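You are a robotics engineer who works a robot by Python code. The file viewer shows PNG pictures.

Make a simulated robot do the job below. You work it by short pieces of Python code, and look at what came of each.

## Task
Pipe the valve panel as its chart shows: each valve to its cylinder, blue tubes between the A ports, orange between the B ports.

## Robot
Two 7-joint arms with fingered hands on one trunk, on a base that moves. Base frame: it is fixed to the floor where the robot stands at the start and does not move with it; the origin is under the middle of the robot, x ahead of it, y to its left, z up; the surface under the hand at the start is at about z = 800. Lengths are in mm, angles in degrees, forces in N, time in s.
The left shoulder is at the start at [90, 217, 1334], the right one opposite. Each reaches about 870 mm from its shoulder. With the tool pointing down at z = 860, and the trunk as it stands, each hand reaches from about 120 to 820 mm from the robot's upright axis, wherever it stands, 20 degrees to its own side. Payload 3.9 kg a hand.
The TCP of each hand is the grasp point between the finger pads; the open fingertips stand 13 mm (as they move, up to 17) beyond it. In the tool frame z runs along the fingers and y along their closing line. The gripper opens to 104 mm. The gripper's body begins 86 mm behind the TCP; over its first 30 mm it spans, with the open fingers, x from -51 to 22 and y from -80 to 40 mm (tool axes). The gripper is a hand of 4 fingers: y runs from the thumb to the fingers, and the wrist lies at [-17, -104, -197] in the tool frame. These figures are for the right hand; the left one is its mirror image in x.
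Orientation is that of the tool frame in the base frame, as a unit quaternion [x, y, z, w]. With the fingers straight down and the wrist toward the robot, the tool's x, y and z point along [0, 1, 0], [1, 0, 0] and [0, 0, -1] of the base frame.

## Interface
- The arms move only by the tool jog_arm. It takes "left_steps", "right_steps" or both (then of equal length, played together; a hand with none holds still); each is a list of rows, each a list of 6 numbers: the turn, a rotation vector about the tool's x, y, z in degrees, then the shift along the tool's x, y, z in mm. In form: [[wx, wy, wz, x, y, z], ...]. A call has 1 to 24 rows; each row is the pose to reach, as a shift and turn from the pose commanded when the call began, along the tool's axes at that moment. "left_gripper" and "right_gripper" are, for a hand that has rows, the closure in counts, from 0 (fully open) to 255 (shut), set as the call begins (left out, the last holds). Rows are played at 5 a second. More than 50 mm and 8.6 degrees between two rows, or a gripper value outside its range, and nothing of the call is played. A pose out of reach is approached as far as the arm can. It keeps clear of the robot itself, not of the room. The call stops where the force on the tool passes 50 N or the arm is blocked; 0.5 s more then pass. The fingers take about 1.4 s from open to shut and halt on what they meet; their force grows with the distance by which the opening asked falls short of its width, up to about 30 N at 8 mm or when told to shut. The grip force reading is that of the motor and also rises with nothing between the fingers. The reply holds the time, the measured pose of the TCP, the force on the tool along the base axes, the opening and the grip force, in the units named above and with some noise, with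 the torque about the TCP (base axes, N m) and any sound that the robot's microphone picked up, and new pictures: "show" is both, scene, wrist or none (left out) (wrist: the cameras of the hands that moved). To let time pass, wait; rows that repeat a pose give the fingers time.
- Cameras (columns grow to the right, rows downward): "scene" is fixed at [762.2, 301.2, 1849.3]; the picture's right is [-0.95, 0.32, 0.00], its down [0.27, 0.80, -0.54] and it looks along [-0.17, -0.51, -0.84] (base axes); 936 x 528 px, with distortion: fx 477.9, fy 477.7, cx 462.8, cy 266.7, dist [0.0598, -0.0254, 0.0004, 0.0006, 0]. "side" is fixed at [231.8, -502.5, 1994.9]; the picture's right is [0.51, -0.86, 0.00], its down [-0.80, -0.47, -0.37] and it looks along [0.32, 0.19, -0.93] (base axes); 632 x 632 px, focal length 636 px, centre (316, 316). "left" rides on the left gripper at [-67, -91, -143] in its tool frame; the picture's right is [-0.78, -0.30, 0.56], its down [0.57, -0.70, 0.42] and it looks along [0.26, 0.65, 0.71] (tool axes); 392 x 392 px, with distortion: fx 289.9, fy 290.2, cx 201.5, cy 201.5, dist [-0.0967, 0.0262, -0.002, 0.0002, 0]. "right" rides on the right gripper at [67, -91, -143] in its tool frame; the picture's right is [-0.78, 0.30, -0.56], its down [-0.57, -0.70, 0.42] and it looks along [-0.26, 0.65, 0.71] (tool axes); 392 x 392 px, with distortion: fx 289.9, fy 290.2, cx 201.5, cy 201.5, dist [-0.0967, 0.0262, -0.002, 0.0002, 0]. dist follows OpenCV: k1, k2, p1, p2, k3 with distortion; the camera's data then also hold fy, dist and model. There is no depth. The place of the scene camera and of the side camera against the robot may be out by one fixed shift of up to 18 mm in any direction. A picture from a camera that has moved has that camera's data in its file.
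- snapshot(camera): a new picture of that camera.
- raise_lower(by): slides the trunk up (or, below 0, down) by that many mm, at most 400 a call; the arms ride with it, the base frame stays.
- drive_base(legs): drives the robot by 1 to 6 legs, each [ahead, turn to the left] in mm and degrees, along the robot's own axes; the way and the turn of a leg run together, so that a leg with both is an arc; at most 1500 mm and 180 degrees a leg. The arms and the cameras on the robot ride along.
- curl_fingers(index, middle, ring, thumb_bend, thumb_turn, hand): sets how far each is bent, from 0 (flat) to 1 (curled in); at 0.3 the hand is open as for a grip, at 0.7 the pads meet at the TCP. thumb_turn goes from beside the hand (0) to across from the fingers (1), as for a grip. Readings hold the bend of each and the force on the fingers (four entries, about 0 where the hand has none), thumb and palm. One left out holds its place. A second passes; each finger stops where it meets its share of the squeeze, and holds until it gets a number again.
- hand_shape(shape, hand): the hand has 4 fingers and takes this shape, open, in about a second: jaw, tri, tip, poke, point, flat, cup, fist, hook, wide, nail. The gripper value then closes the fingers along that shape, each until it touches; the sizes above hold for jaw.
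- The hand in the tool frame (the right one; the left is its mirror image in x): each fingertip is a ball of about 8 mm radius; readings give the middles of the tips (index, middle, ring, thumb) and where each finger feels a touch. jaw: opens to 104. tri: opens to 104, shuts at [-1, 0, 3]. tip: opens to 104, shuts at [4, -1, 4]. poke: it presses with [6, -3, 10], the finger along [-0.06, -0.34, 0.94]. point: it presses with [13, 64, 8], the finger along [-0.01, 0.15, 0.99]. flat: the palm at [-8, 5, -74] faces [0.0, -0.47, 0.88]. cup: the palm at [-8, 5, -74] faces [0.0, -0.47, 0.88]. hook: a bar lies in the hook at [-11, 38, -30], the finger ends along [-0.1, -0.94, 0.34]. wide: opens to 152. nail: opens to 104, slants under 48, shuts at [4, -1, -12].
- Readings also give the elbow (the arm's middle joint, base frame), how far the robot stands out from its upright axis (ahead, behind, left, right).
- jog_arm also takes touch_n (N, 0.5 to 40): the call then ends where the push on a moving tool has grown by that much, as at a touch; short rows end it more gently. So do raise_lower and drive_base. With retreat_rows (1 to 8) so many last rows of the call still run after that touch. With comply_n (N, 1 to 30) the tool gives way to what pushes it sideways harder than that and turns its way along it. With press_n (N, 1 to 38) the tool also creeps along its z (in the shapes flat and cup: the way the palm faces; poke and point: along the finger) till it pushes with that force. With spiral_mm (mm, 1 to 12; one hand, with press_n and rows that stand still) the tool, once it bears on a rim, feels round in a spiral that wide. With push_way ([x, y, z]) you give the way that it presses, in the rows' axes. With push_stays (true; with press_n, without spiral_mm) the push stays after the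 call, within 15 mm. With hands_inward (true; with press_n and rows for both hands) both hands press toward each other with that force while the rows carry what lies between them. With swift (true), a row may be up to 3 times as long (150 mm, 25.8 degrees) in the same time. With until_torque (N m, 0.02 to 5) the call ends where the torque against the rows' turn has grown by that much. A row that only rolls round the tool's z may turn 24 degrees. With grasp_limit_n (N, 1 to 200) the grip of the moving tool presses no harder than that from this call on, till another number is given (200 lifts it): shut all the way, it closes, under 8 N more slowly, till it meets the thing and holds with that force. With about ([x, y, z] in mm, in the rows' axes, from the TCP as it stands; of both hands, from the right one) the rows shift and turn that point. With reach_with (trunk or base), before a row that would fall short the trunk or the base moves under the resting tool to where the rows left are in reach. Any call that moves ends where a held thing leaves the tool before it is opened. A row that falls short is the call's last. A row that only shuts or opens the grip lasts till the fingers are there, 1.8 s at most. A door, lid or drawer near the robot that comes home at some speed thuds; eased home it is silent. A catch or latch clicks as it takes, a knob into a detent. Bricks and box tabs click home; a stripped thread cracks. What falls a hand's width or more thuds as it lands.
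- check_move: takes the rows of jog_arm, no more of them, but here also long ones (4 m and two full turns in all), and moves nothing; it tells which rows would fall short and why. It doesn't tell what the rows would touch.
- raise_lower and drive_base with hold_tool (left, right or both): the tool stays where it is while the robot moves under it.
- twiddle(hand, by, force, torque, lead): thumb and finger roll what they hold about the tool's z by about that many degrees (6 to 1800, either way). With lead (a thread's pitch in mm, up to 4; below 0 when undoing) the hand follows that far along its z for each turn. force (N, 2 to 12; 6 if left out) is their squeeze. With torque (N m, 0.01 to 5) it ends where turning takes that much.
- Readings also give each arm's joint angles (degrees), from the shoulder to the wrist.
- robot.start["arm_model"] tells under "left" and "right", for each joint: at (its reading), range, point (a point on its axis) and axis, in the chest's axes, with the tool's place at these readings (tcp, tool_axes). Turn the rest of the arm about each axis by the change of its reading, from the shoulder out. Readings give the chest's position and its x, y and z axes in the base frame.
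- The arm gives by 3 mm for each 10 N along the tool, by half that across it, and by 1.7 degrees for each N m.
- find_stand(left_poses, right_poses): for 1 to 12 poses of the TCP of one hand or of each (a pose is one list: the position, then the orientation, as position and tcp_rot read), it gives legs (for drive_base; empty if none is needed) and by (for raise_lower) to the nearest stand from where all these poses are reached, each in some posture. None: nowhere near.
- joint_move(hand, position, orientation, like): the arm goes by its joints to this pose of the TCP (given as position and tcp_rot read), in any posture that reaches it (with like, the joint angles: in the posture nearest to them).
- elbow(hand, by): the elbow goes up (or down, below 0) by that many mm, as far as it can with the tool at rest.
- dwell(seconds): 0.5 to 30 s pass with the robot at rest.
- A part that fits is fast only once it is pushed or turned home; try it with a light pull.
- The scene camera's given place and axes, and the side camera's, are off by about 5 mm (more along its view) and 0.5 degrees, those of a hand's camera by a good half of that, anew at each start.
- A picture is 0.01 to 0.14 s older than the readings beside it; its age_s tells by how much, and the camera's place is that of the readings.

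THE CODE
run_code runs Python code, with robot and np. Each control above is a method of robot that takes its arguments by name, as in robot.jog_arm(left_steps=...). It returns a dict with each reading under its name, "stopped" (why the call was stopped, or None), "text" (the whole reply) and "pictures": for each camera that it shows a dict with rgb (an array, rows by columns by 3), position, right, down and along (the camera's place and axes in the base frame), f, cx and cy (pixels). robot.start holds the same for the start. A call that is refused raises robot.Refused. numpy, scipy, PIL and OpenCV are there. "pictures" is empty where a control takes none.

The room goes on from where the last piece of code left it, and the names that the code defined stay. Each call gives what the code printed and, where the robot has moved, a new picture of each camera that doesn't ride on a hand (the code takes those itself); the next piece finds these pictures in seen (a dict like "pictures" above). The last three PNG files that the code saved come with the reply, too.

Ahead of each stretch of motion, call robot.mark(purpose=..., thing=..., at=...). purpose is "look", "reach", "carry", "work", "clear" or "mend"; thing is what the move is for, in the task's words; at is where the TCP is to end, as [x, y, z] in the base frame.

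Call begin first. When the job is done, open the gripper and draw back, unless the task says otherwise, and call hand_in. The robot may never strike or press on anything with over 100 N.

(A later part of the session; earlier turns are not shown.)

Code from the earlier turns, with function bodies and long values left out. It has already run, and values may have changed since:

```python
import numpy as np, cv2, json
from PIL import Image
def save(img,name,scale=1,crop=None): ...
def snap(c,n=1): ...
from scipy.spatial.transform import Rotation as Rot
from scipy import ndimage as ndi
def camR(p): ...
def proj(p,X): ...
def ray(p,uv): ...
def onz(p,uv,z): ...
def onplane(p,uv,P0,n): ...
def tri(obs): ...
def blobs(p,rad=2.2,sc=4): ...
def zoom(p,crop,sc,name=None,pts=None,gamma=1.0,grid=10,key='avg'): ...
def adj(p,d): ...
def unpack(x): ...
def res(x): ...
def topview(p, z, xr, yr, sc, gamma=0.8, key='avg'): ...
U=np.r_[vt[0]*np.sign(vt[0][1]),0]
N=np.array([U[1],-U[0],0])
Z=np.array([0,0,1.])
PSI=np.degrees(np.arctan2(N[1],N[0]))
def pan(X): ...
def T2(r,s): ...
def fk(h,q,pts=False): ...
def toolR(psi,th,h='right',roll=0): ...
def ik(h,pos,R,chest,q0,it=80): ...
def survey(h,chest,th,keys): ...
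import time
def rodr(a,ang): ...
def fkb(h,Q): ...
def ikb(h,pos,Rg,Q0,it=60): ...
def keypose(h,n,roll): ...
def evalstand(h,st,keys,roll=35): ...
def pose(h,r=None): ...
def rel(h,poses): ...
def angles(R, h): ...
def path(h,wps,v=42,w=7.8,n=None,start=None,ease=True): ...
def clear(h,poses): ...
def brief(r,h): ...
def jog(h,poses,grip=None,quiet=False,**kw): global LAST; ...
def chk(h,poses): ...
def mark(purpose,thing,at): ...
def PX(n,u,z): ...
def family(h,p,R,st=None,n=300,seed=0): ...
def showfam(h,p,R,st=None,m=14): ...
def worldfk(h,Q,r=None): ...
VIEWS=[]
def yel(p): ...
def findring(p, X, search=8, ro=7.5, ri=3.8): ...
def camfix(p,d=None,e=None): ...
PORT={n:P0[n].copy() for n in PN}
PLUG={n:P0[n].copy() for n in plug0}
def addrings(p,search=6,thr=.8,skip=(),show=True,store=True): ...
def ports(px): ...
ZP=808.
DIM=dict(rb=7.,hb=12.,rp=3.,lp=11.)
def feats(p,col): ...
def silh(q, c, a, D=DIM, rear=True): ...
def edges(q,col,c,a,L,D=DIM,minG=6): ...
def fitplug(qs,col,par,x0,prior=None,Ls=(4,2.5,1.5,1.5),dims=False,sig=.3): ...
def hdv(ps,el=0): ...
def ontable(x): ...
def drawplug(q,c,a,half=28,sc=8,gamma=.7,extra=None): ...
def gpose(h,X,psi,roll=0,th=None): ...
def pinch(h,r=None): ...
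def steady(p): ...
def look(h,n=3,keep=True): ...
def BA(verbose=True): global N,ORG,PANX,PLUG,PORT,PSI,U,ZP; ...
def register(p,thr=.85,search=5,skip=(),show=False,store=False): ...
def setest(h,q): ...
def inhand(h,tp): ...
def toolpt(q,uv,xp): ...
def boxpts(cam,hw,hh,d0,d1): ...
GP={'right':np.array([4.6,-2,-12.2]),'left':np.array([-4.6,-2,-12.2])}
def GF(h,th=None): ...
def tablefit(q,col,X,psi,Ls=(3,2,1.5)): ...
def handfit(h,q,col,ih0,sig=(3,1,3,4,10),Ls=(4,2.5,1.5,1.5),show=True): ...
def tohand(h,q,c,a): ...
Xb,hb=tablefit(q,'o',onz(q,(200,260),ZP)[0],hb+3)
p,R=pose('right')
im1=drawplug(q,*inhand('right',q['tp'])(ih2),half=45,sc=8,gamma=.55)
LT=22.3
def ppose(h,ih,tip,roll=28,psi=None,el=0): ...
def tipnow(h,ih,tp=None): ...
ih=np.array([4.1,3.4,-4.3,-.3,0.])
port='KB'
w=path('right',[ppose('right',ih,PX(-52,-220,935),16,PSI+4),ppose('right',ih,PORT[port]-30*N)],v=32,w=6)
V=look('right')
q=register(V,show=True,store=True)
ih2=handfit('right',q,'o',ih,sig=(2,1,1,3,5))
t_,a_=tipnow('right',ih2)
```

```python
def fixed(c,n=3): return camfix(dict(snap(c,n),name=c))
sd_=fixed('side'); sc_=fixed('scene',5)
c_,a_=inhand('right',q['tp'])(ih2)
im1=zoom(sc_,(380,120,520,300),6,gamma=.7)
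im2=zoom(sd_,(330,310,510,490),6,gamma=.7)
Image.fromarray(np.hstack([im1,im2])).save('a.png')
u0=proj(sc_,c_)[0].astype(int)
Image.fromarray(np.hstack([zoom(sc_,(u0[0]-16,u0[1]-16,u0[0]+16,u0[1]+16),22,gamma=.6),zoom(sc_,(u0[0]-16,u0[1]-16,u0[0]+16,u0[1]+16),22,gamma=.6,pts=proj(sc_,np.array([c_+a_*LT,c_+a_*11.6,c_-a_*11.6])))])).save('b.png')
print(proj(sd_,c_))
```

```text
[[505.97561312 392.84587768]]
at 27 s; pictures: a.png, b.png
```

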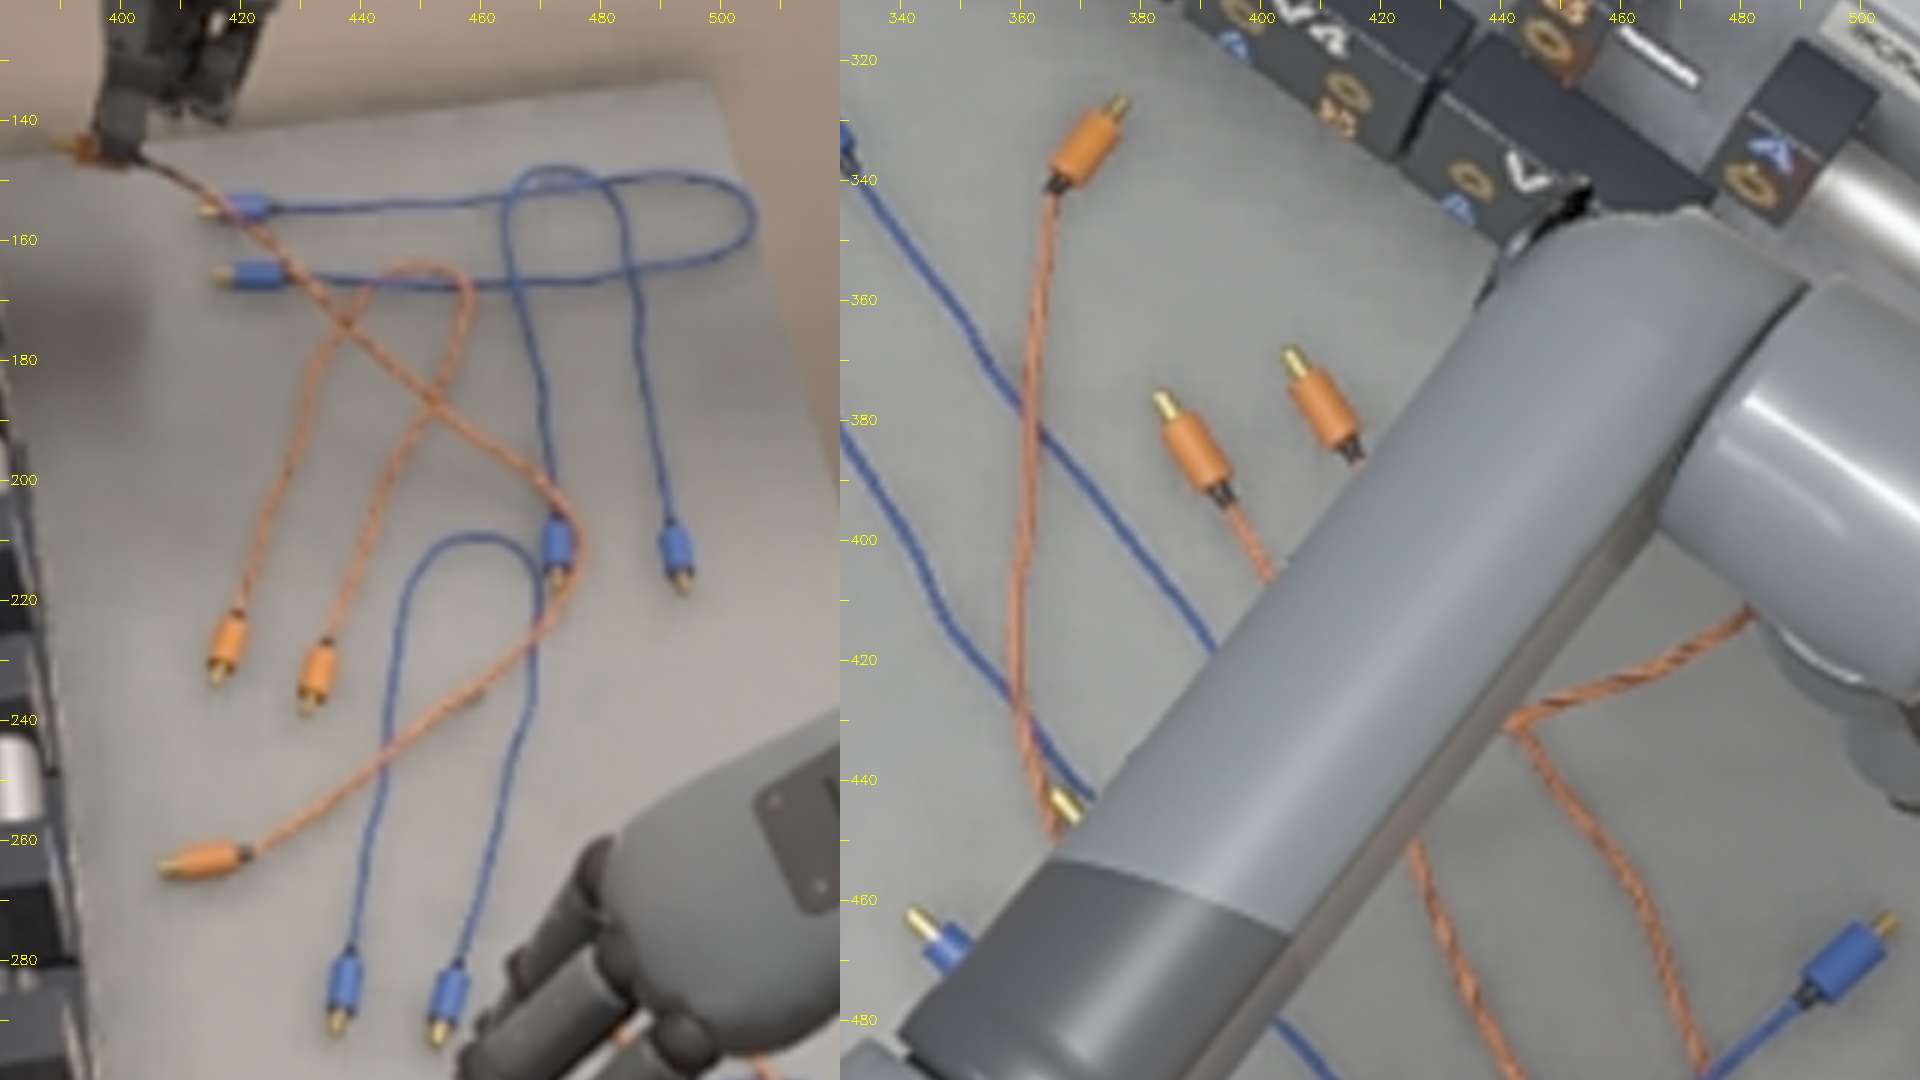

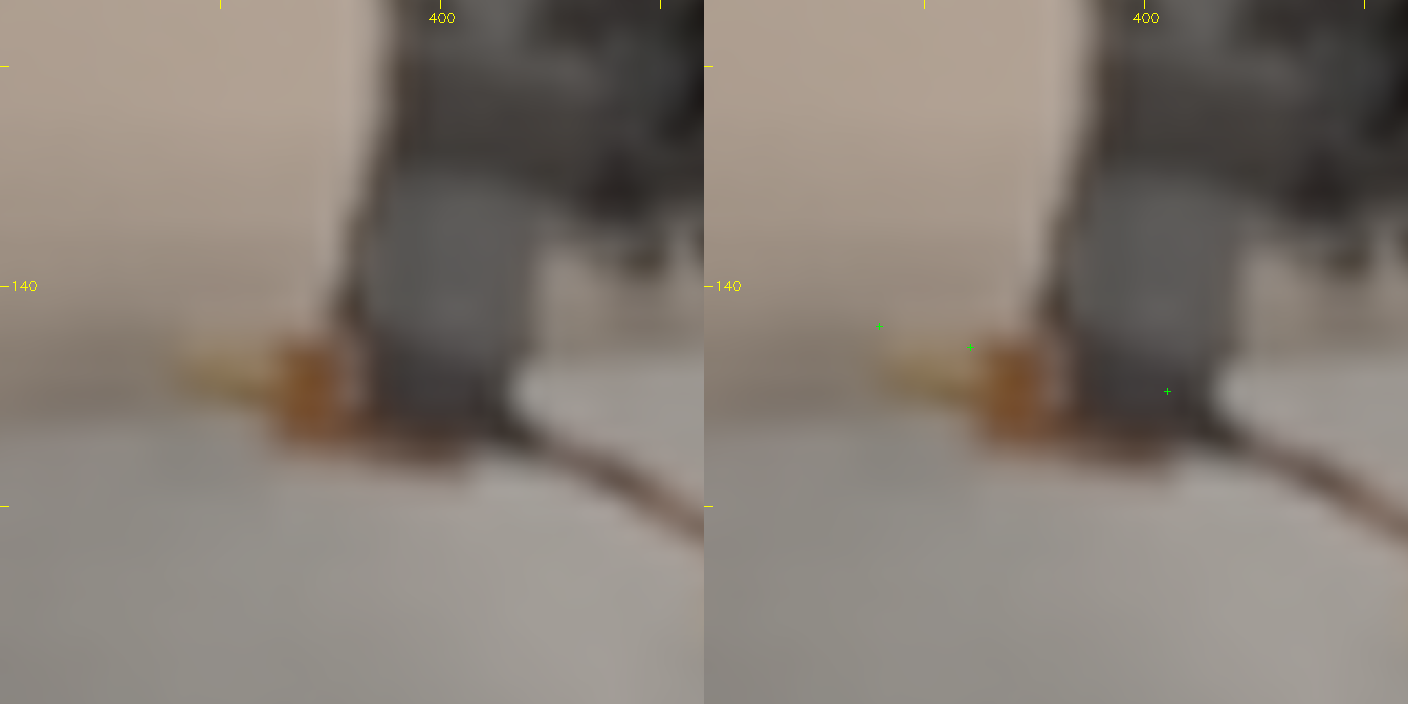

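```python
hd=PSI+6; Xd=PX(-72,-333,ZP)
w=path('right',[gpose('right',Xd+[0,0,80],hd,8),gpose('right',Xd+[0,0,20],hd)],v=32,w=6)
chk('right',w)
mark('mend','orange tube plug',gpose('right',Xd,hd)[0])
r=jog('right',w,grip=255,grasp_limit_n=6)
V=look('right',2); q=register(V); setest('right',q); print('pinch',pinch('right').round(1),Xd.round(1))
ih2=handfit('right',q,'o',[5,3.6,-6,0,15],sig=(2,1,1,3,10))
im1=drawplug(q,*inhand('right',q['tp'])(ih2),half=45,sc=8,gamma=.55)
r=jog('right',[gpose('right',Xd+[0,0,dz],hd) for dz in(16,12.5,10,8,6.5,5,3.5,2,.5)],touch_n=2.5)
V=look('right',2); q=register(V); setest('right',q); print('pinch',pinch('right').round(1))
ih2=handfit('right',q,'o',[5,3.6,-6,0,0],sig=(2,1,1,3,10))
Image.fromarray(np.hstack([im1,drawplug(q,*inhand('right',q['tp'])(ih2),half=45,sc=8,gamma=.55)])).save('a.png')
```

```text
check: every row is in reach
right fingertips at the last pose, as now bent (base frame): [[599.0, -624.0, 828.0], [566.0, -607.0, 864.0], [547.0, -600.0, 862.0], [598.0, -599.0, 827.0]] ('table', (np.float64(18.5), 6, 0), 'panel', (np.float64(48.9), 5, 18))
t=28.7 stop=None right pos=[ 600.1 -615.4  812.8] pan=[ -71.4 -334.   812.8] F=[0.2, 0.6, -0.1] T=[0.0, -0.02, -0.03] w=5.5 gf=3.1 ff=[2.7, 0.0, 0.0, 0.0, 2.6, 0.0]
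   tips [7.3, 8.4, -11.8] [0.6, -15.3, -13.0] q [23.3, 51.5, -32.0, 60.4, 18.1, -65.0, 130.8] chest z 1242.6
   extra {'right_touch': [[2.7, 3.2, -4.2], None, None, [0.2, -8.9, -4.6]], "right joints allow a turn about the tool's z of": [40.0, -120.0]}
  no rings
pinch [ 599.8 -614.   826.2] [ 599.7 -614.3  807.7]
  in hand [ 5.81  3.14 -5.61  3.61 24.02] [26]
t=30.9 stop=stopped in row 8 (right hand): the force on the tool changed by as much as was asked; the commanded pose now lies on the row's line, as far along as the tool got right pos=[ 599.6 -614.5  801.5] pan=[ -72.  -333.2  801.5] F=[0.7, 0.8, 0.2] T=[0.01, 0.0, 0.0] w=6.2 gf=4.5 ff=[2.7, 0.0, 0.1, 0.0, 3.2, 0.0]
   tips [7.3, 8.4, -11.8] [0.6, -15.3, -13.0] q [23.8, 51.2, -34.2, 58.8, 18.2, -63.0, 132.5] chest z 1242.1
   extra {'right_touch': [[3.4, 4.4, -5.6], None, None, [2.1, -9.3, -6.7]], "right joints allow a turn about the tool's z of": [40.0, -120.0], 'stopped in row 8 (right hand)': "the force on the tool changed by as much as was asked; the commanded pose now lies on the row's line, as far along as the tool got"}
  no rings
pinch [ 599.  -613.7  814.4]
  in hand [ 5.85  3.35 -5.55 -2.17  1.54] [28]
at 31 s; pictures: scene, side, a.png
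```

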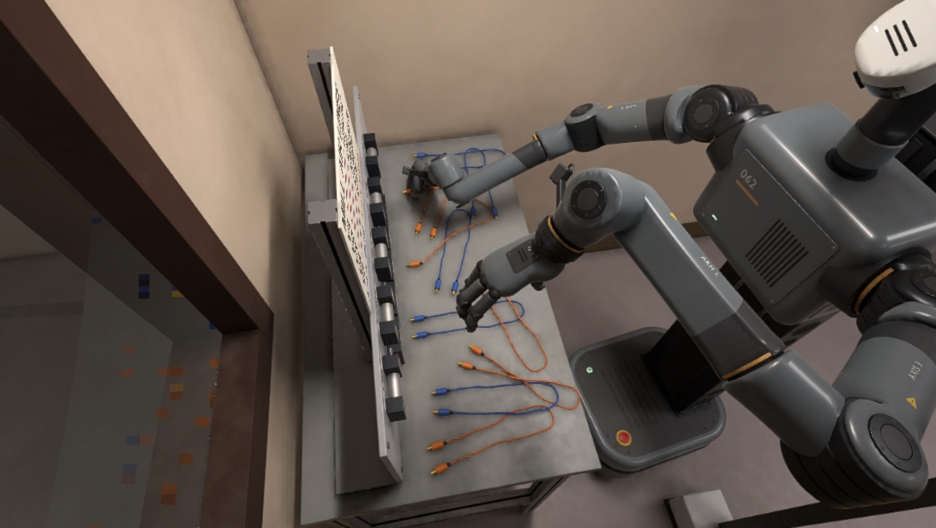

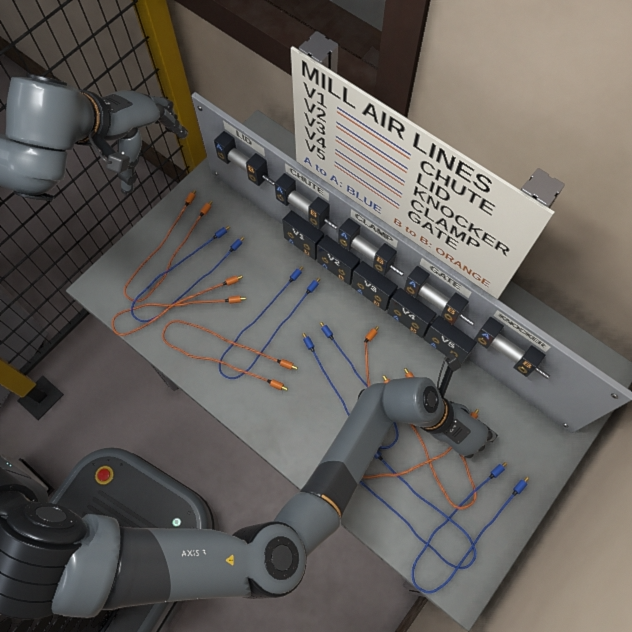

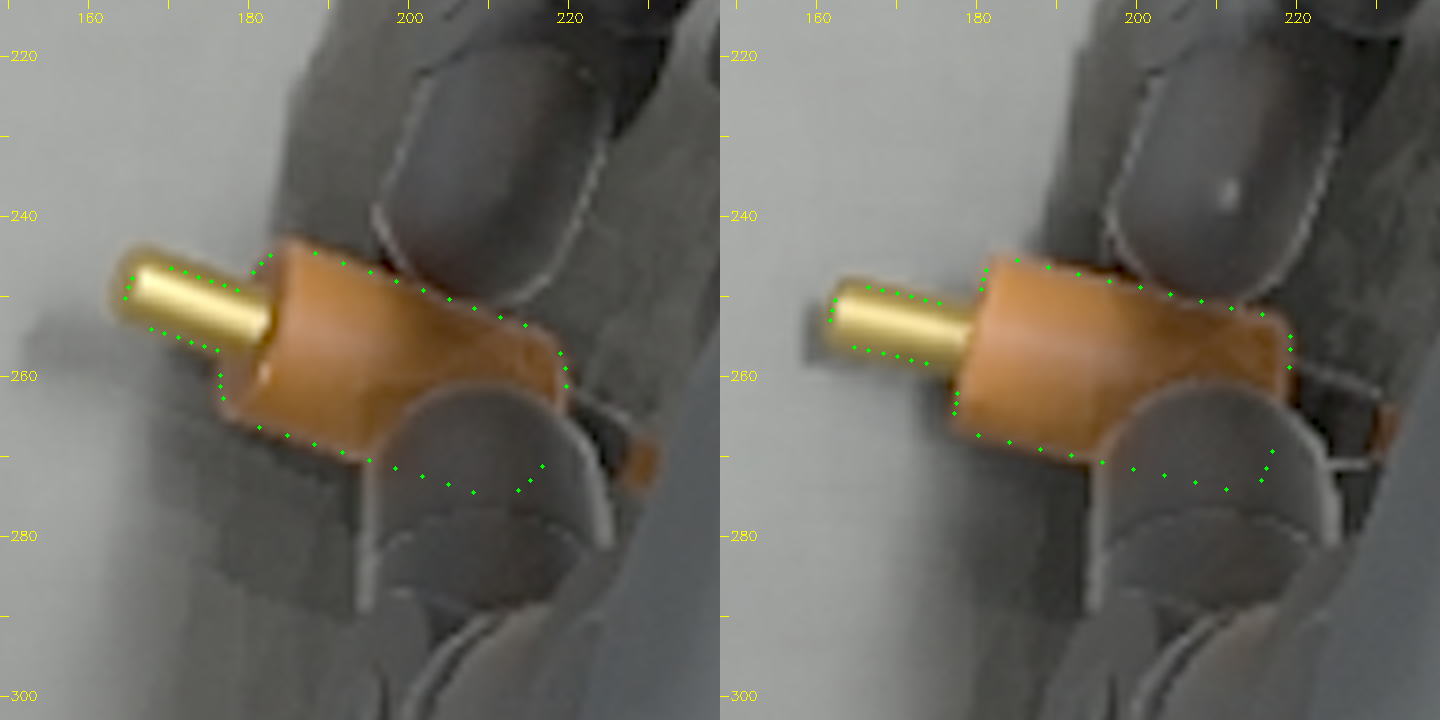

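```python
p,R=pose('right'); dn=(R.T@(-Z)).round(3).tolist()
F=R@GF('right'); sh_=F@np.array([2.2,2.0,0])
r=jog('right',[(p,R)]*2,grip=203,quiet=True)
r=jog('right',[(p+sh_+[0,0,dz],R) for dz in(-1.5,-2.8,-4,-5.2,-6.4,-7.6,-8.8)],touch_n=3)
V=look('right',2); q=register(V); setest('right',q); print('pinch',pinch('right').round(1))
Xb,hb=tablefit(q,'o',onz(q,(200,260),ZP)[0],hd)
print(tohand('right',q,Xb,hdv(hb)).round(2))
im1=drawplug(q,Xb,hdv(hb),half=45,sc=8,gamma=.55)
Image.fromarray(im1).save('a.png')
```

```text
t=34.2 stop=stopped in row 6 (right hand): the force on the tool changed by as much as was asked; the commanded pose now lies on the row's line, as far along as the tool got right pos=[ 602.1 -610.9  796.4] pan=[ -70.1 -329.3  796.4] F=[0.0, -0.7, 1.5] T=[0.05, 0.0, -0.01] w=21.6 gf=0.1 ff=[0.0, 0.0, 0.0, 0.0, 1.7, 0.1]
   tips [8.9, 17.9, -11.9] [0.8, -18.5, -12.9] q [24.3, 50.2, -34.6, 57.3, 17.7, -62.3, 132.7] chest z 1242.1
   extra {'right_touch': [None, None, None, [-4.8, -12.3, -5.7]], "right joints allow a turn about the tool's z of": [40.0, -120.0], 'stopped in row 6 (right hand)': "the force on the tool changed by as much as was asked; the commanded pose now lies on the row's line, as far along as the tool got"}
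  no rings
pinch [ 601.3 -610.5  809.2]
  plug [ 608.12 -594.46  -11.94] pan [ -67. -312.] [6]
[ 6.02 16.4  -1.57 -9.15 -0.25]
at 34 s; pictures: scene, side, a.png
```

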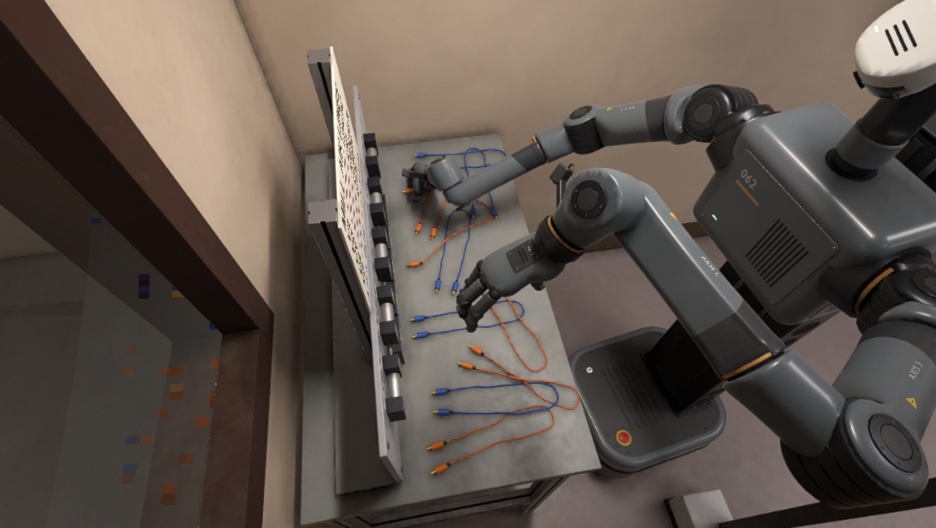

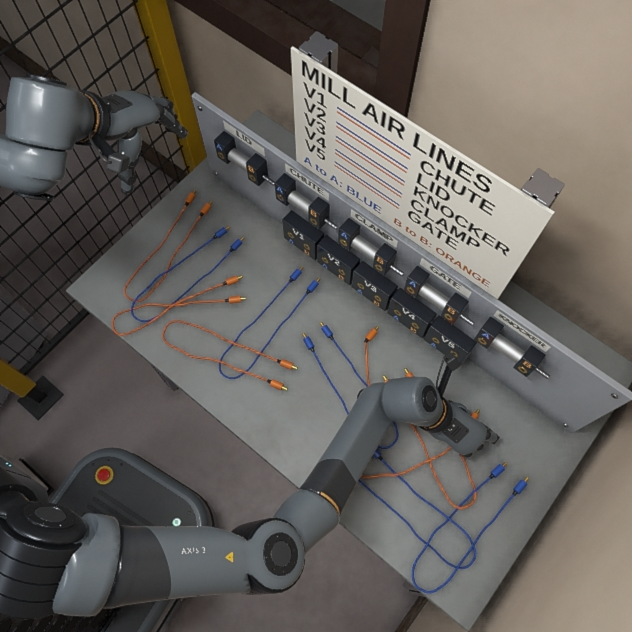

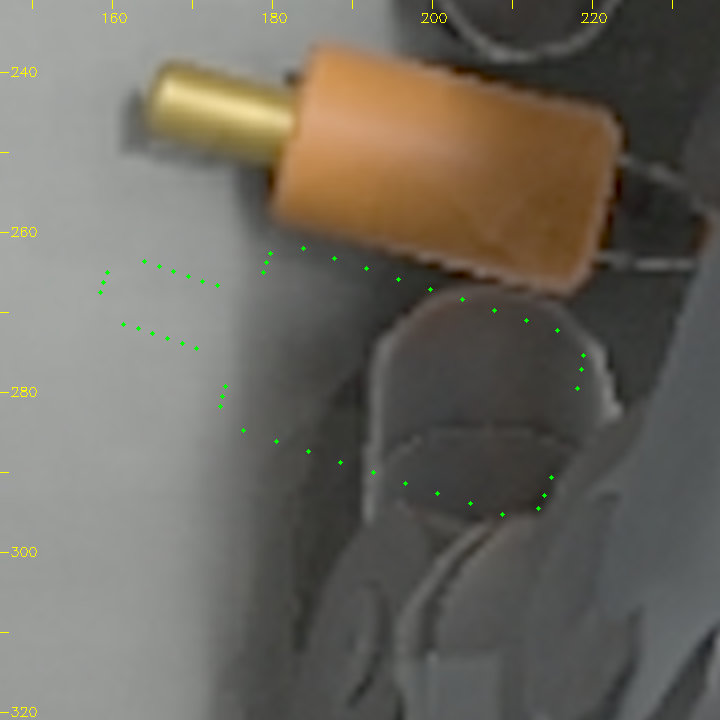

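```python
def blobinit(q,col,uv0,rad=30):
    F=feats(q,col)[0]; m=(ndi.gaussian_filter(F,.7)>(24 if col=='o' else 20)).astype(np.uint8)
    X=onz(q,uv0,ZP)[0]; return m
def search(q,col,par,x0,grid):
    # coarse template search: body inside high, outside low
    Fb,Fp=feats(q,col); Fb=np.clip(Fb,0,45)/45; Fp=np.clip(Fp,0,45)/45; best=(-1e9,None)
    import itertools
    for d in itertools.product(*grid):
        x=np.array(x0,float)+d; c,a=par(x); v=q['position']-c; t=np.cross(a,v); t/=np.linalg.norm(t)
        ins=[c+a*s+t*k for s in(-9,-3,3,9.5) for k in(-4.8,0,4.8)]; out=[c+a*s+t*k for s in(-6,3,9) for k in(-9,9)]+[c+a*14.5+t*k for k in(-5,5)]
        pin=[c+a*s for s in(15,17.5,20)]; pout=[c+a*s+t*k for s in(17,20) for k in(-4.8,4.8)]+[c+a*25]
        uv=proj(q,np.array(ins+out+pin+pout)); g=lambda F,u: ndi.map_coordinates(F,[u[:,1],u[:,0]],order=1,mode='nearest').mean()
        sc=g(Fb,uv[:12])-g(Fb,uv[12:20])+.8*(g(Fp,uv[20:23])-g(Fp,uv[23:]))
        if sc>best[0]: best=(sc,x)
    return best[1]
def tablefit(q,col,X,psi,Ls=(2.5,1.5,1.5),rng=6,arng=12):
    qs=q if isinstance(q,list) else [q]; g=np.arange(-rng,rng+.1,1.5)
    x0=search(qs[0],col,ontable,[X[0],X[1],psi,0,0],[g,g,np.arange(-arng,arng+.1,6),[0],[0]])
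    x,nin=fitplug(qs,col,ontable,x0,prior=lambda x:[x[3]/.01,x[4]/.01],Ls=Ls); print('  plug',x[:3].round(2),'pan',pan(np.r_[x[:2],0])[0,:2].round(0),nin); return np.r_[x[:2],ZP],x[2]
Xb,hb=tablefit(q,'o',pinch('right')+3*hdv(hd),hd); print(tohand('right',q,Xb,hdv(hb)).round(2))
p,R=pose('right')
r=jog('right',[(p,R)]*5,grip=255,grasp_limit_n=16,press_n=3,push_way=dn)
V=look('right',2); q=register(V); setest('right',q); print('pinch',pinch('right').round(1))
Xb,hb=tablefit(q,'o',Xb,hb); ih=tohand('right',q,Xb,hdv(hb)); print(ih.round(2))
im1=drawplug(q,Xb,hdv(hb),half=45,sc=8,gamma=.55)
Image.fromarray(im1).save('a.png')
```

```text
plug [ 606.17 -611.78   -7.32] pan [ -66. -330.] [37]
[ 4.91 -1.   -1.56 -4.53 -0.26]
t=36.6 stop=None right pos=[ 601.5 -613.   794.9] pan=[ -70.4 -331.4  794.9] F=[0.3, -0.3, 3.6] T=[0.01, 0.03, -0.03] w=7.5 gf=15.4 ff=[13.6, 0.0, 0.1, 0.1, 17.2, 0.0]
   tips [7.4, 8.6, -12.0] [-0.7, -13.5, -15.0] q [24.4, 50.1, -34.6, 56.8, 17.7, -62.1, 132.7] chest z 1242.1
   extra {'left_mean force': [-0.09, -0.15, 0.15], 'right_mean force': [0.31, 0.13, 3.37], 'right_touch': [[7.1, 3.7, -12.1], None, None, [-0.5, -8.8, -11.1]], "right joints allow a turn about the tool's z of": [40.0, -120.0]}
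  no rings
pinch [ 601.2 -610.8  808.4]
  plug [ 605.15 -608.83    2.56] pan [ -67. -327.] [31]
[ 3.88  2.15 -0.73  5.32 -0.39]
at 37 s; pictures: scene, side, a.png
```

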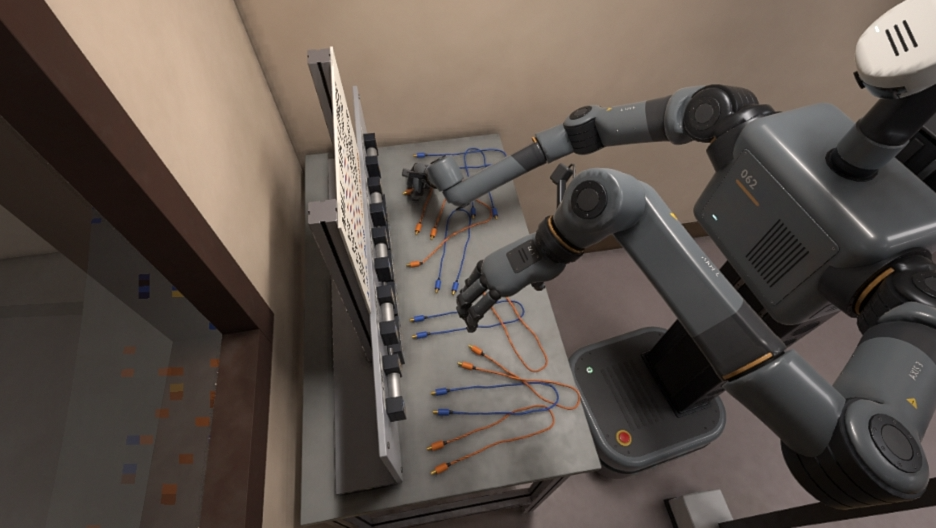

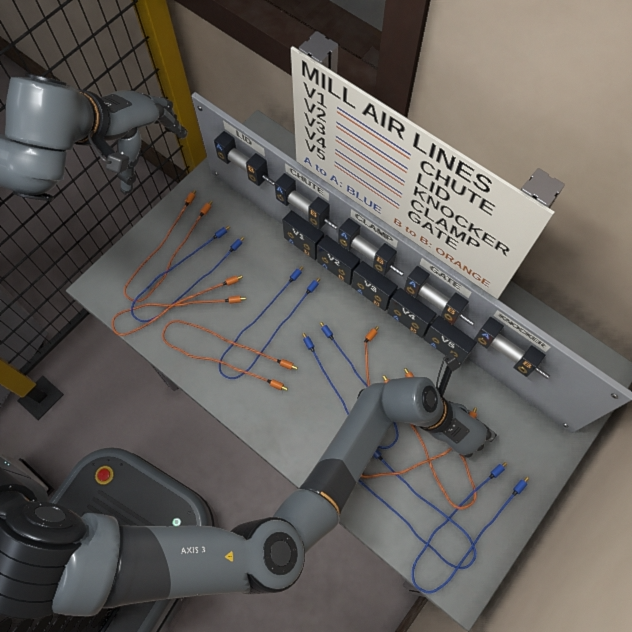

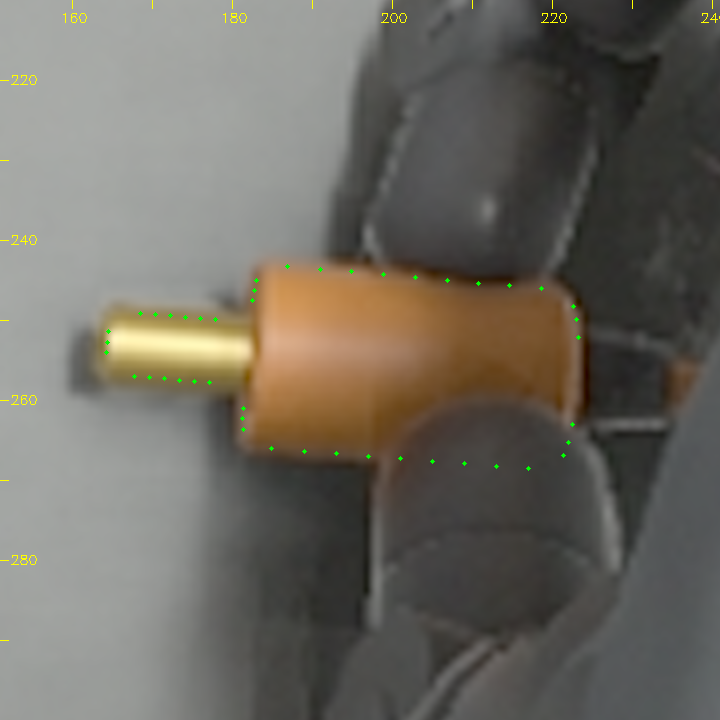

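```python
p,R=pose('right')
mark('carry','orange tube plug to KNOCKER B',ppose('right',ih,PORT[port]+10*N)[0])
r=jog('right',[(p+[0,0,dz],R) for dz in(5,15,28,38)])
V=look('right',2); q=register(V); setest('right',q)
ih2=handfit('right',q,'o',ih,sig=(2,1,1.5,3,10))
im1=drawplug(q,*inhand('right',q['tp'])(ih2),half=45,sc=8,gamma=.55)
Image.fromarray(im1).save('a.png')
```

```text
t=37.9 stop=None right pos=[ 601.4 -613.1  832.2] pan=[ -70.5 -331.5  832.2] F=[0.1, 0.1, -1.3] T=[0.0, -0.01, 0.04] w=7.2 gf=7.4 ff=[7.1, 0.0, 0.1, 0.1, 7.1, 0.0]
   tips [7.8, 9.0, -12.5] [1.6, -14.6, -12.4] q [22.6, 53.7, -31.1, 64.7, 19.2, -67.5, 130.9] chest z 1242.1
   extra {'right_touch': [[7.0, 4.1, -11.0], None, None, [1.6, -9.3, -12.7]], "right joints allow a turn about the tool's z of": [50.0, -130.0]}
  no rings
  in hand [ 5.54  2.6  -0.75  0.64 -0.48] [32]
at 38 s; pictures: scene, side, a.png
```

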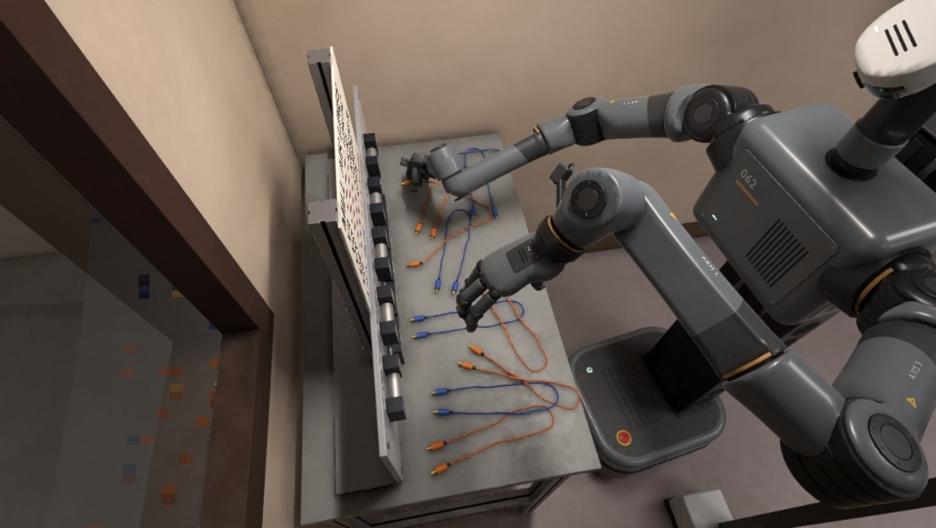

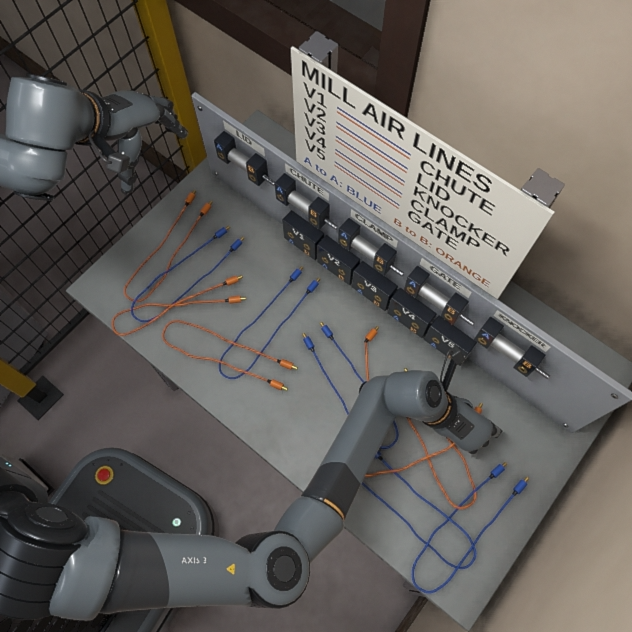

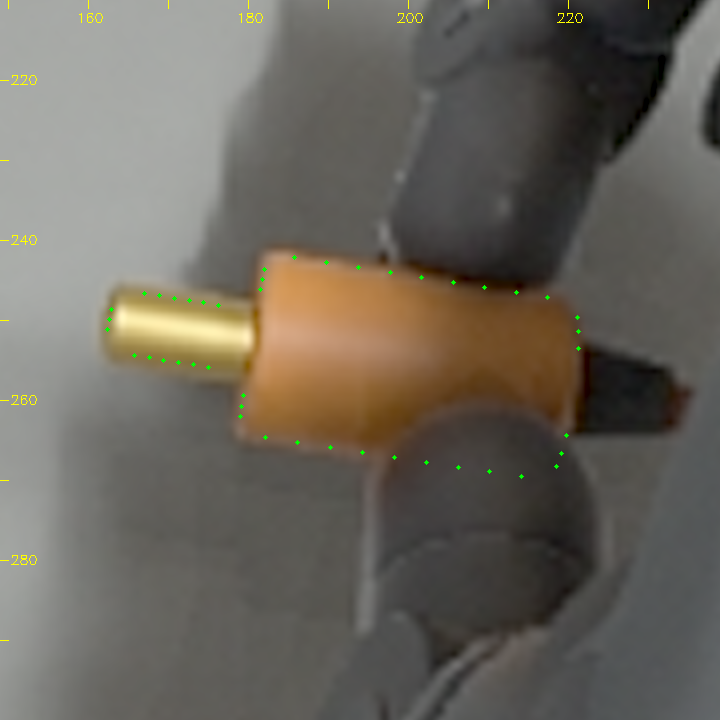

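```python
ih=ih2.copy()
w=path('right',[ppose('right',ih,PORT[port]-25*N)],v=32,w=6)
chk('right',w)
r=jog('right',w,grip=255,grasp_limit_n=26)
V=look('right'); q=register(V,show=True,thr=.8); setest('right',q)
ih2=handfit('right',q,'o',ih,sig=(2,1,1.5,3,10))
t_,a_=tipnow('right',ih2); print('tip rel port',(pan(t_)-pan(PORT[port])).round(2),'axis',np.degrees([a_@U,a_@Z]).round(1))
Image.fromarray(np.hstack([drawplug(q,*inhand('right',q['tp'])(ih2),half=45,sc=8,gamma=.55),zoom(q,(80,205,170,295),8,gamma=.55,pts=proj(q,np.array([PORT[port]-k*N for k in(0,5,10,15,20,25)])))])).save('a.png')
```

```text
check: every row is in reach
right fingertips at the last pose, as now bent (base frame): [[616.0, -637.0, 969.0], [583.0, -633.0, 1007.0], [565.0, -623.0, 1010.0], [618.0, -614.0, 981.0]] ('table', (np.float64(48.4), 0, 0), 'panel', (np.float64(43.2), 6, 5))
t=39.7 stop=None right pos=[ 619.  -621.9  962.5] pan=[ -51.7 -337.6  962.5] F=[-0.8, 0.6, -0.2] T=[0.01, -0.01, 0.0] w=7.2 gf=11.5 ff=[10.3, 0.0, 0.0, 0.0, 10.3, 0.0]
   tips [7.5, 7.9, -12.1] [-0.2, -14.2, -14.5] q [34.0, 60.1, -14.6, 59.7, 50.0, -83.1, 114.2] chest z 1242.0
   extra {'right_touch': [[7.0, 4.5, -11.0], None, None, [0.4, -7.8, -13.4]], "right joints allow a turn about the tool's z of": [20.0, -80.0]}
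  ring KA [ 98.1 380.9] d [-0.2 -2.1] 0 
  ring KB [122.7 241.5] d [ 0.5 -2.4] 0.89 OK
  reg ['KB'] shift [ 0.21  1.4   0.03  0.01 -0.    0.  ] res [0.]
  in hand [5.11 3.15 0.17 2.32 1.13] [30]
tip rel port [[-24.32   1.62   2.02]] axis [0.6 2. ]
at 40 s; pictures: scene, side, a.png
```

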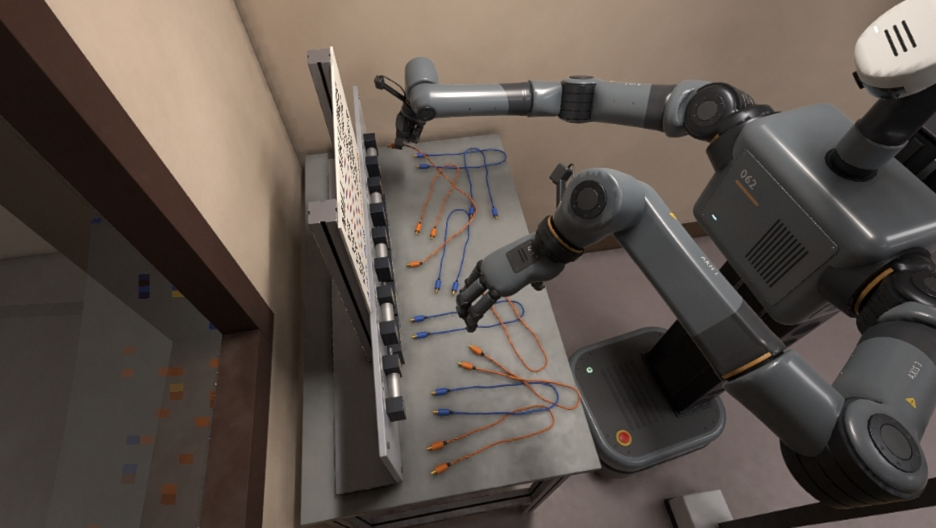

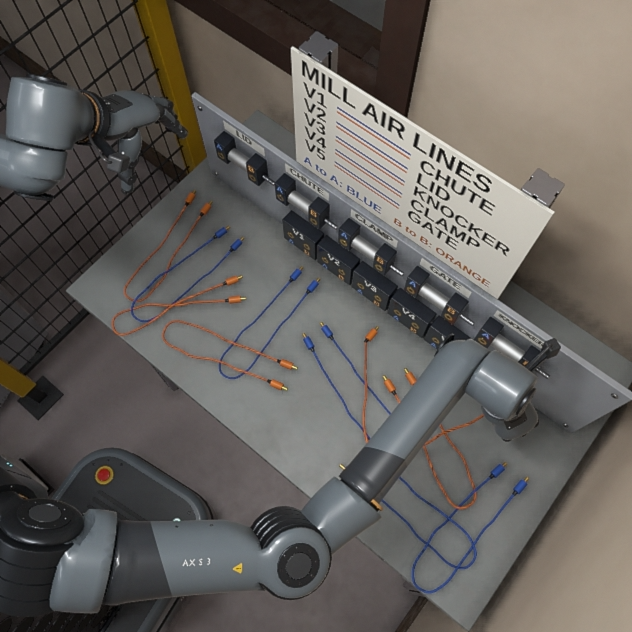

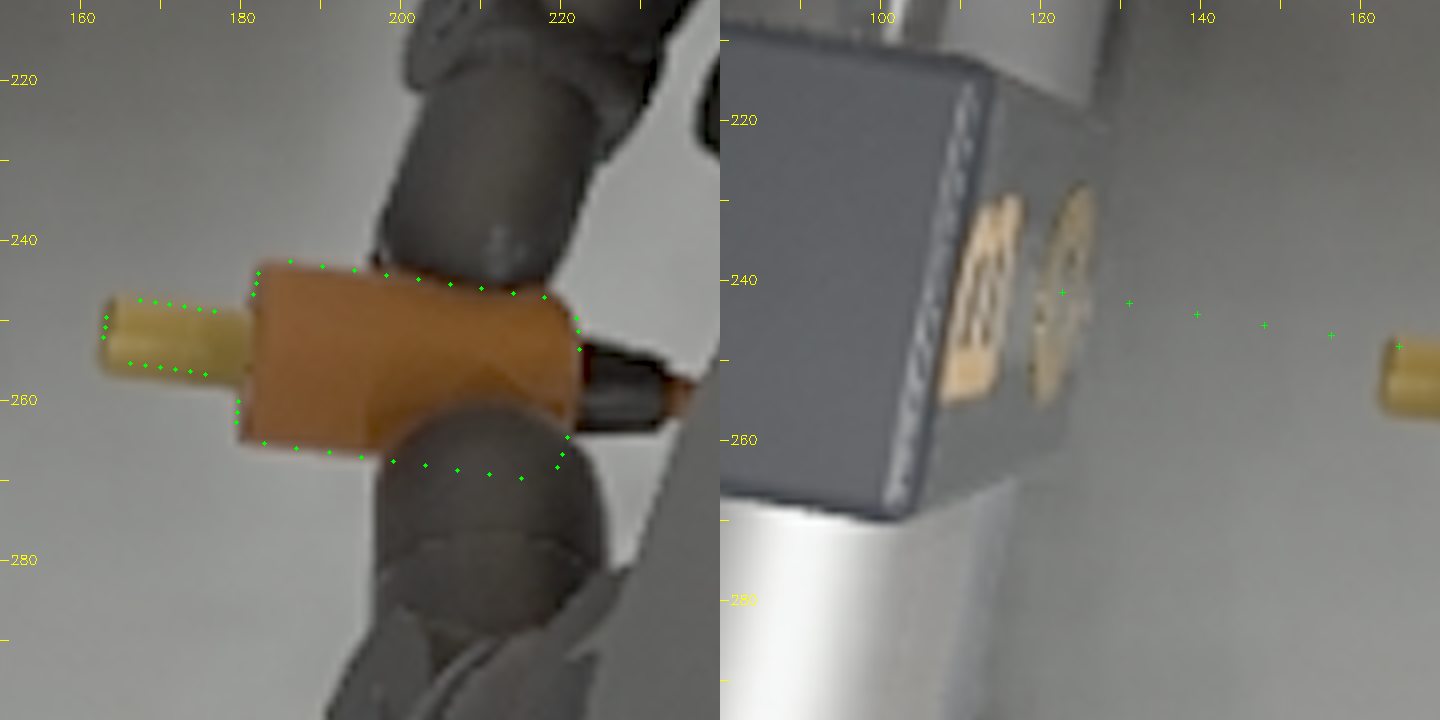

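```python
import io,contextlib
def quiet(f,*a,**k):
    with contextlib.redirect_stdout(io.StringIO()): return f(*a,**k)
for i,v in enumerate(VIEWS): print(i,(v['tcp'][0]+v['tcp'][1]@GP['right']).round(0),end='; ')
print()
quiet(BA)
for i,X,psi in((1,PLUG['O4a'],-8.2),(2,PLUG['O4a'],-8.2),(6,(653.65,-367.9),-.8),(7,(640.6,-401.6),-7),(8,(640.6,-401.6),-7),(9,(653.65,-367.9),-.8)):
    qq=quiet(register,VIEWS[i])
    X,psi=quiet(tablefit,qq,'o',X,psi,rng=3,arng=6)
    x,nin=fitplug([qq],'o',ontable,[X[0],X[1],psi,0,0],prior=lambda x:[x[3]/.01,x[4]/.01],dims=True,Ls=(1.5,1.5)); 
    x2,nin2=fitplug([qq],'o',ontable,[X[0],X[1],psi,0,0],Ls=(1.5,1.5))
    print(i,x.round(2),nin,'total len',round(2*x[6]+x[8],2),'| free dz,pitch',x2[3:].round(2))
BA()
```

```text
0 [ 612. -354.  914.]; 1 [ 649. -359.  831.]; 2 [ 645. -357.  825.]; 3 [ 644. -356.  825.]; 4 [ 644. -356.  834.]; 5 [ 639. -355.  855.]; 6 [ 639. -354.  855.]; 7 [ 635. -402.  821.]; 8 [ 635. -403.  814.]; 9 [ 635. -403.  813.]; 10 [ 636. -402.  838.]; 11 [ 635. -404.  853.]; 12 [ 636. -404.  854.]; 13 [ 612. -630.  975.]; 14 [ 600. -614.  826.]; 15 [ 599. -614.  814.]; 16 [ 601. -611.  809.]; 17 [ 601. -611.  808.]; 18 [ 600. -612.  845.]; 19 [ 618. -627.  974.]; 
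1 [ 655.77 -359.97   -9.74    0.     -0.      6.81   11.78    1.78   10.67] [42] total len 34.23 | free dz,pitch [ 3.36 -4.1 ]
2 [ 655.87 -359.92   -8.12   -0.     -0.      6.71   11.68    2.4    10.66] [45] total len 34.02 | free dz,pitch [ 1.31 -0.98]
6 [ 653.12 -367.72   -1.23    0.      0.      6.66   11.86    1.98   10.78] [44] total len 34.5 | free dz,pitch [ 1.   -0.07]
7 [ 640.24 -401.32   -7.12   -0.     -0.      6.83   11.84    2.4    10.58] [36] total len 34.25 | free dz,pitch [ 3.76 -4.01]
8 [ 640.03 -401.3    -6.63   -0.     -0.      6.78   11.84    2.34   10.63] [40] total len 34.31 | free dz,pitch [ 2.92 -2.13]
9 [ 653.91 -367.98   -2.1    -0.     -0.      6.77   11.69    2.59   10.89] [40] total len 34.27 | free dz,pitch [2.02 0.9 ]
panel [ 720.98 -295.89   -8.76  975.15  855.36  -29.98] sd [0.76 0.66 0.12 1.25 1.26 0.17] zp 808.4
side [-8.19  5.34 -3.52  0.16 -0.12 -0.3 ] sd [2.11 2.39 1.79 0.11 0.11 0.12]
scene [-8.    7.54 -2.35  0.16  0.04  0.2 ] sd [4.13 3.23 3.87 0.2  0.22 0.14]
left [ 1.34  1.12  0.41  0.2   0.05 -0.21] sd [1.52 1.65 1.46 0.16 0.13 0.17]
right [ 5.4  -3.76 -3.75 -0.25  0.18  0.23] sd [0.77 0.64 1.28 0.08 0.07 0.11]
rms px [0.17, 0.15, 0.17, 0.23, 0.14, 0.11, 0.16, 0.04, 0.06, 0.08, 0.05, 0.05, 0.01]
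view shifts [[-0.0, -0.2, -0.1], [0.0, 0.0, 0.0], [0.0, -0.1, -0.3], [-0.0, -0.0, -0.0], [-0.8, 0.0, -0.1], [-0.2, 0.0, -0.1], [0.0, 0.2, 0.3], [0.3, -0.4, 0.4], [-0.0, 0.0, -0.3], [0.1, 0.3, 0.3], [-0.3, -0.5, 0.1], [0.5, 0.7, -0.1], [0.2, -0.0, 0.0]]
at 40 s; pictures: none, as the robot has not moved
```

```python
DIM.update(rb=6.76,hb=11.78,rp=2.3,lp=10.7); LT=22.5
q=register(V,thr=.8); setest('right',q)
print(findring(q,PORT['KA'],3),proj(q,PORT['KA']))
ih=handfit('right',q,'o',[5,2.6,-1,1.5,0],sig=(2,2,.15,3,2))
t_,a_=tipnow('right',ih); print('tip rel port',(pan(t_)-pan(PORT[port])).round(2),'axis',np.degrees([a_@U,a_@Z]).round(1))
w=[ppose('right',ih,PORT[port]+d*N) for d in(-20,-15,-10,-6,-3.5,-1.8,-.4,1,2.5,4,5.5,7,8.5,10,11.5)]
mark('work','orange tube plug into KNOCKER B',w[-1][0])
r=jog('right',w,touch_n=3)
V=look('right',2); q=camfix(V); q['tp']=V['tcp']; setest('right',q)
ih2=handfit('right',q,'o',ih,sig=(2,2,.5,3,5))
t_,a_=tipnow('right',ih); print('tip rel port',(pan(t_)-pan(PORT[port])).round(2),'axis',np.degrees([a_@U,a_@Z]).round(1))
zoom(q,(120,200,240,300),10,'a.png',gamma=.55,pts=proj(q,np.array([PORT[port]])));
```

```text
reg ['KB'] shift [-0.55  1.47 -0.06  0.01  0.01  0.  ] res [0.]
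(array([ 98.10102607, 380.72723269]), 0) [[ 98.61228921 380.71984195]]
  in hand [ 5.16  2.71 -0.99  1.49 -0.06] [30]
tip rel port [[-24.26   1.53  -0.48]] axis [0.5 0.5]
t=42.5 stop=stopped in row 12 (right hand): the force on the tool changed by as much as was asked; the commanded pose now lies on the row's line, as far along as the tool got right pos=[ 645.5 -626.9  962.2] pan=[ -24.2 -338.6  962.2] F=[-1.0, -1.4, -2.2] T=[0.01, 0.01, -0.05] w=7.2 gf=19.9 ff=[17.1, 0.0, 0.1, 0.1, 16.5, 0.1]
   tips [7.5, 7.9, -12.1] [-0.2, -14.2, -14.5] q [45.4, 56.0, -20.3, 44.5, 48.0, -80.4, 109.9] chest z 1242.0
   extra {'right_touch': [[6.7, 2.8, -10.4], None, None, [1.5, -8.1, -13.2]], "right joints allow a turn about the tool's z of": [10.0, -80.0], 'stopped in row 12 (right hand)': "the force on the tool changed by as much as was asked; the commanded pose now lies on the row's line, as far along as the tool got"}
  in hand [ 4.43  2.67 -0.9   3.31  0.56] [21]
tip rel port [[ 3.62 -1.45 -0.6 ]] axis [-0.1 -0. ]
at 43 s; pictures: scene, side, a.png
```

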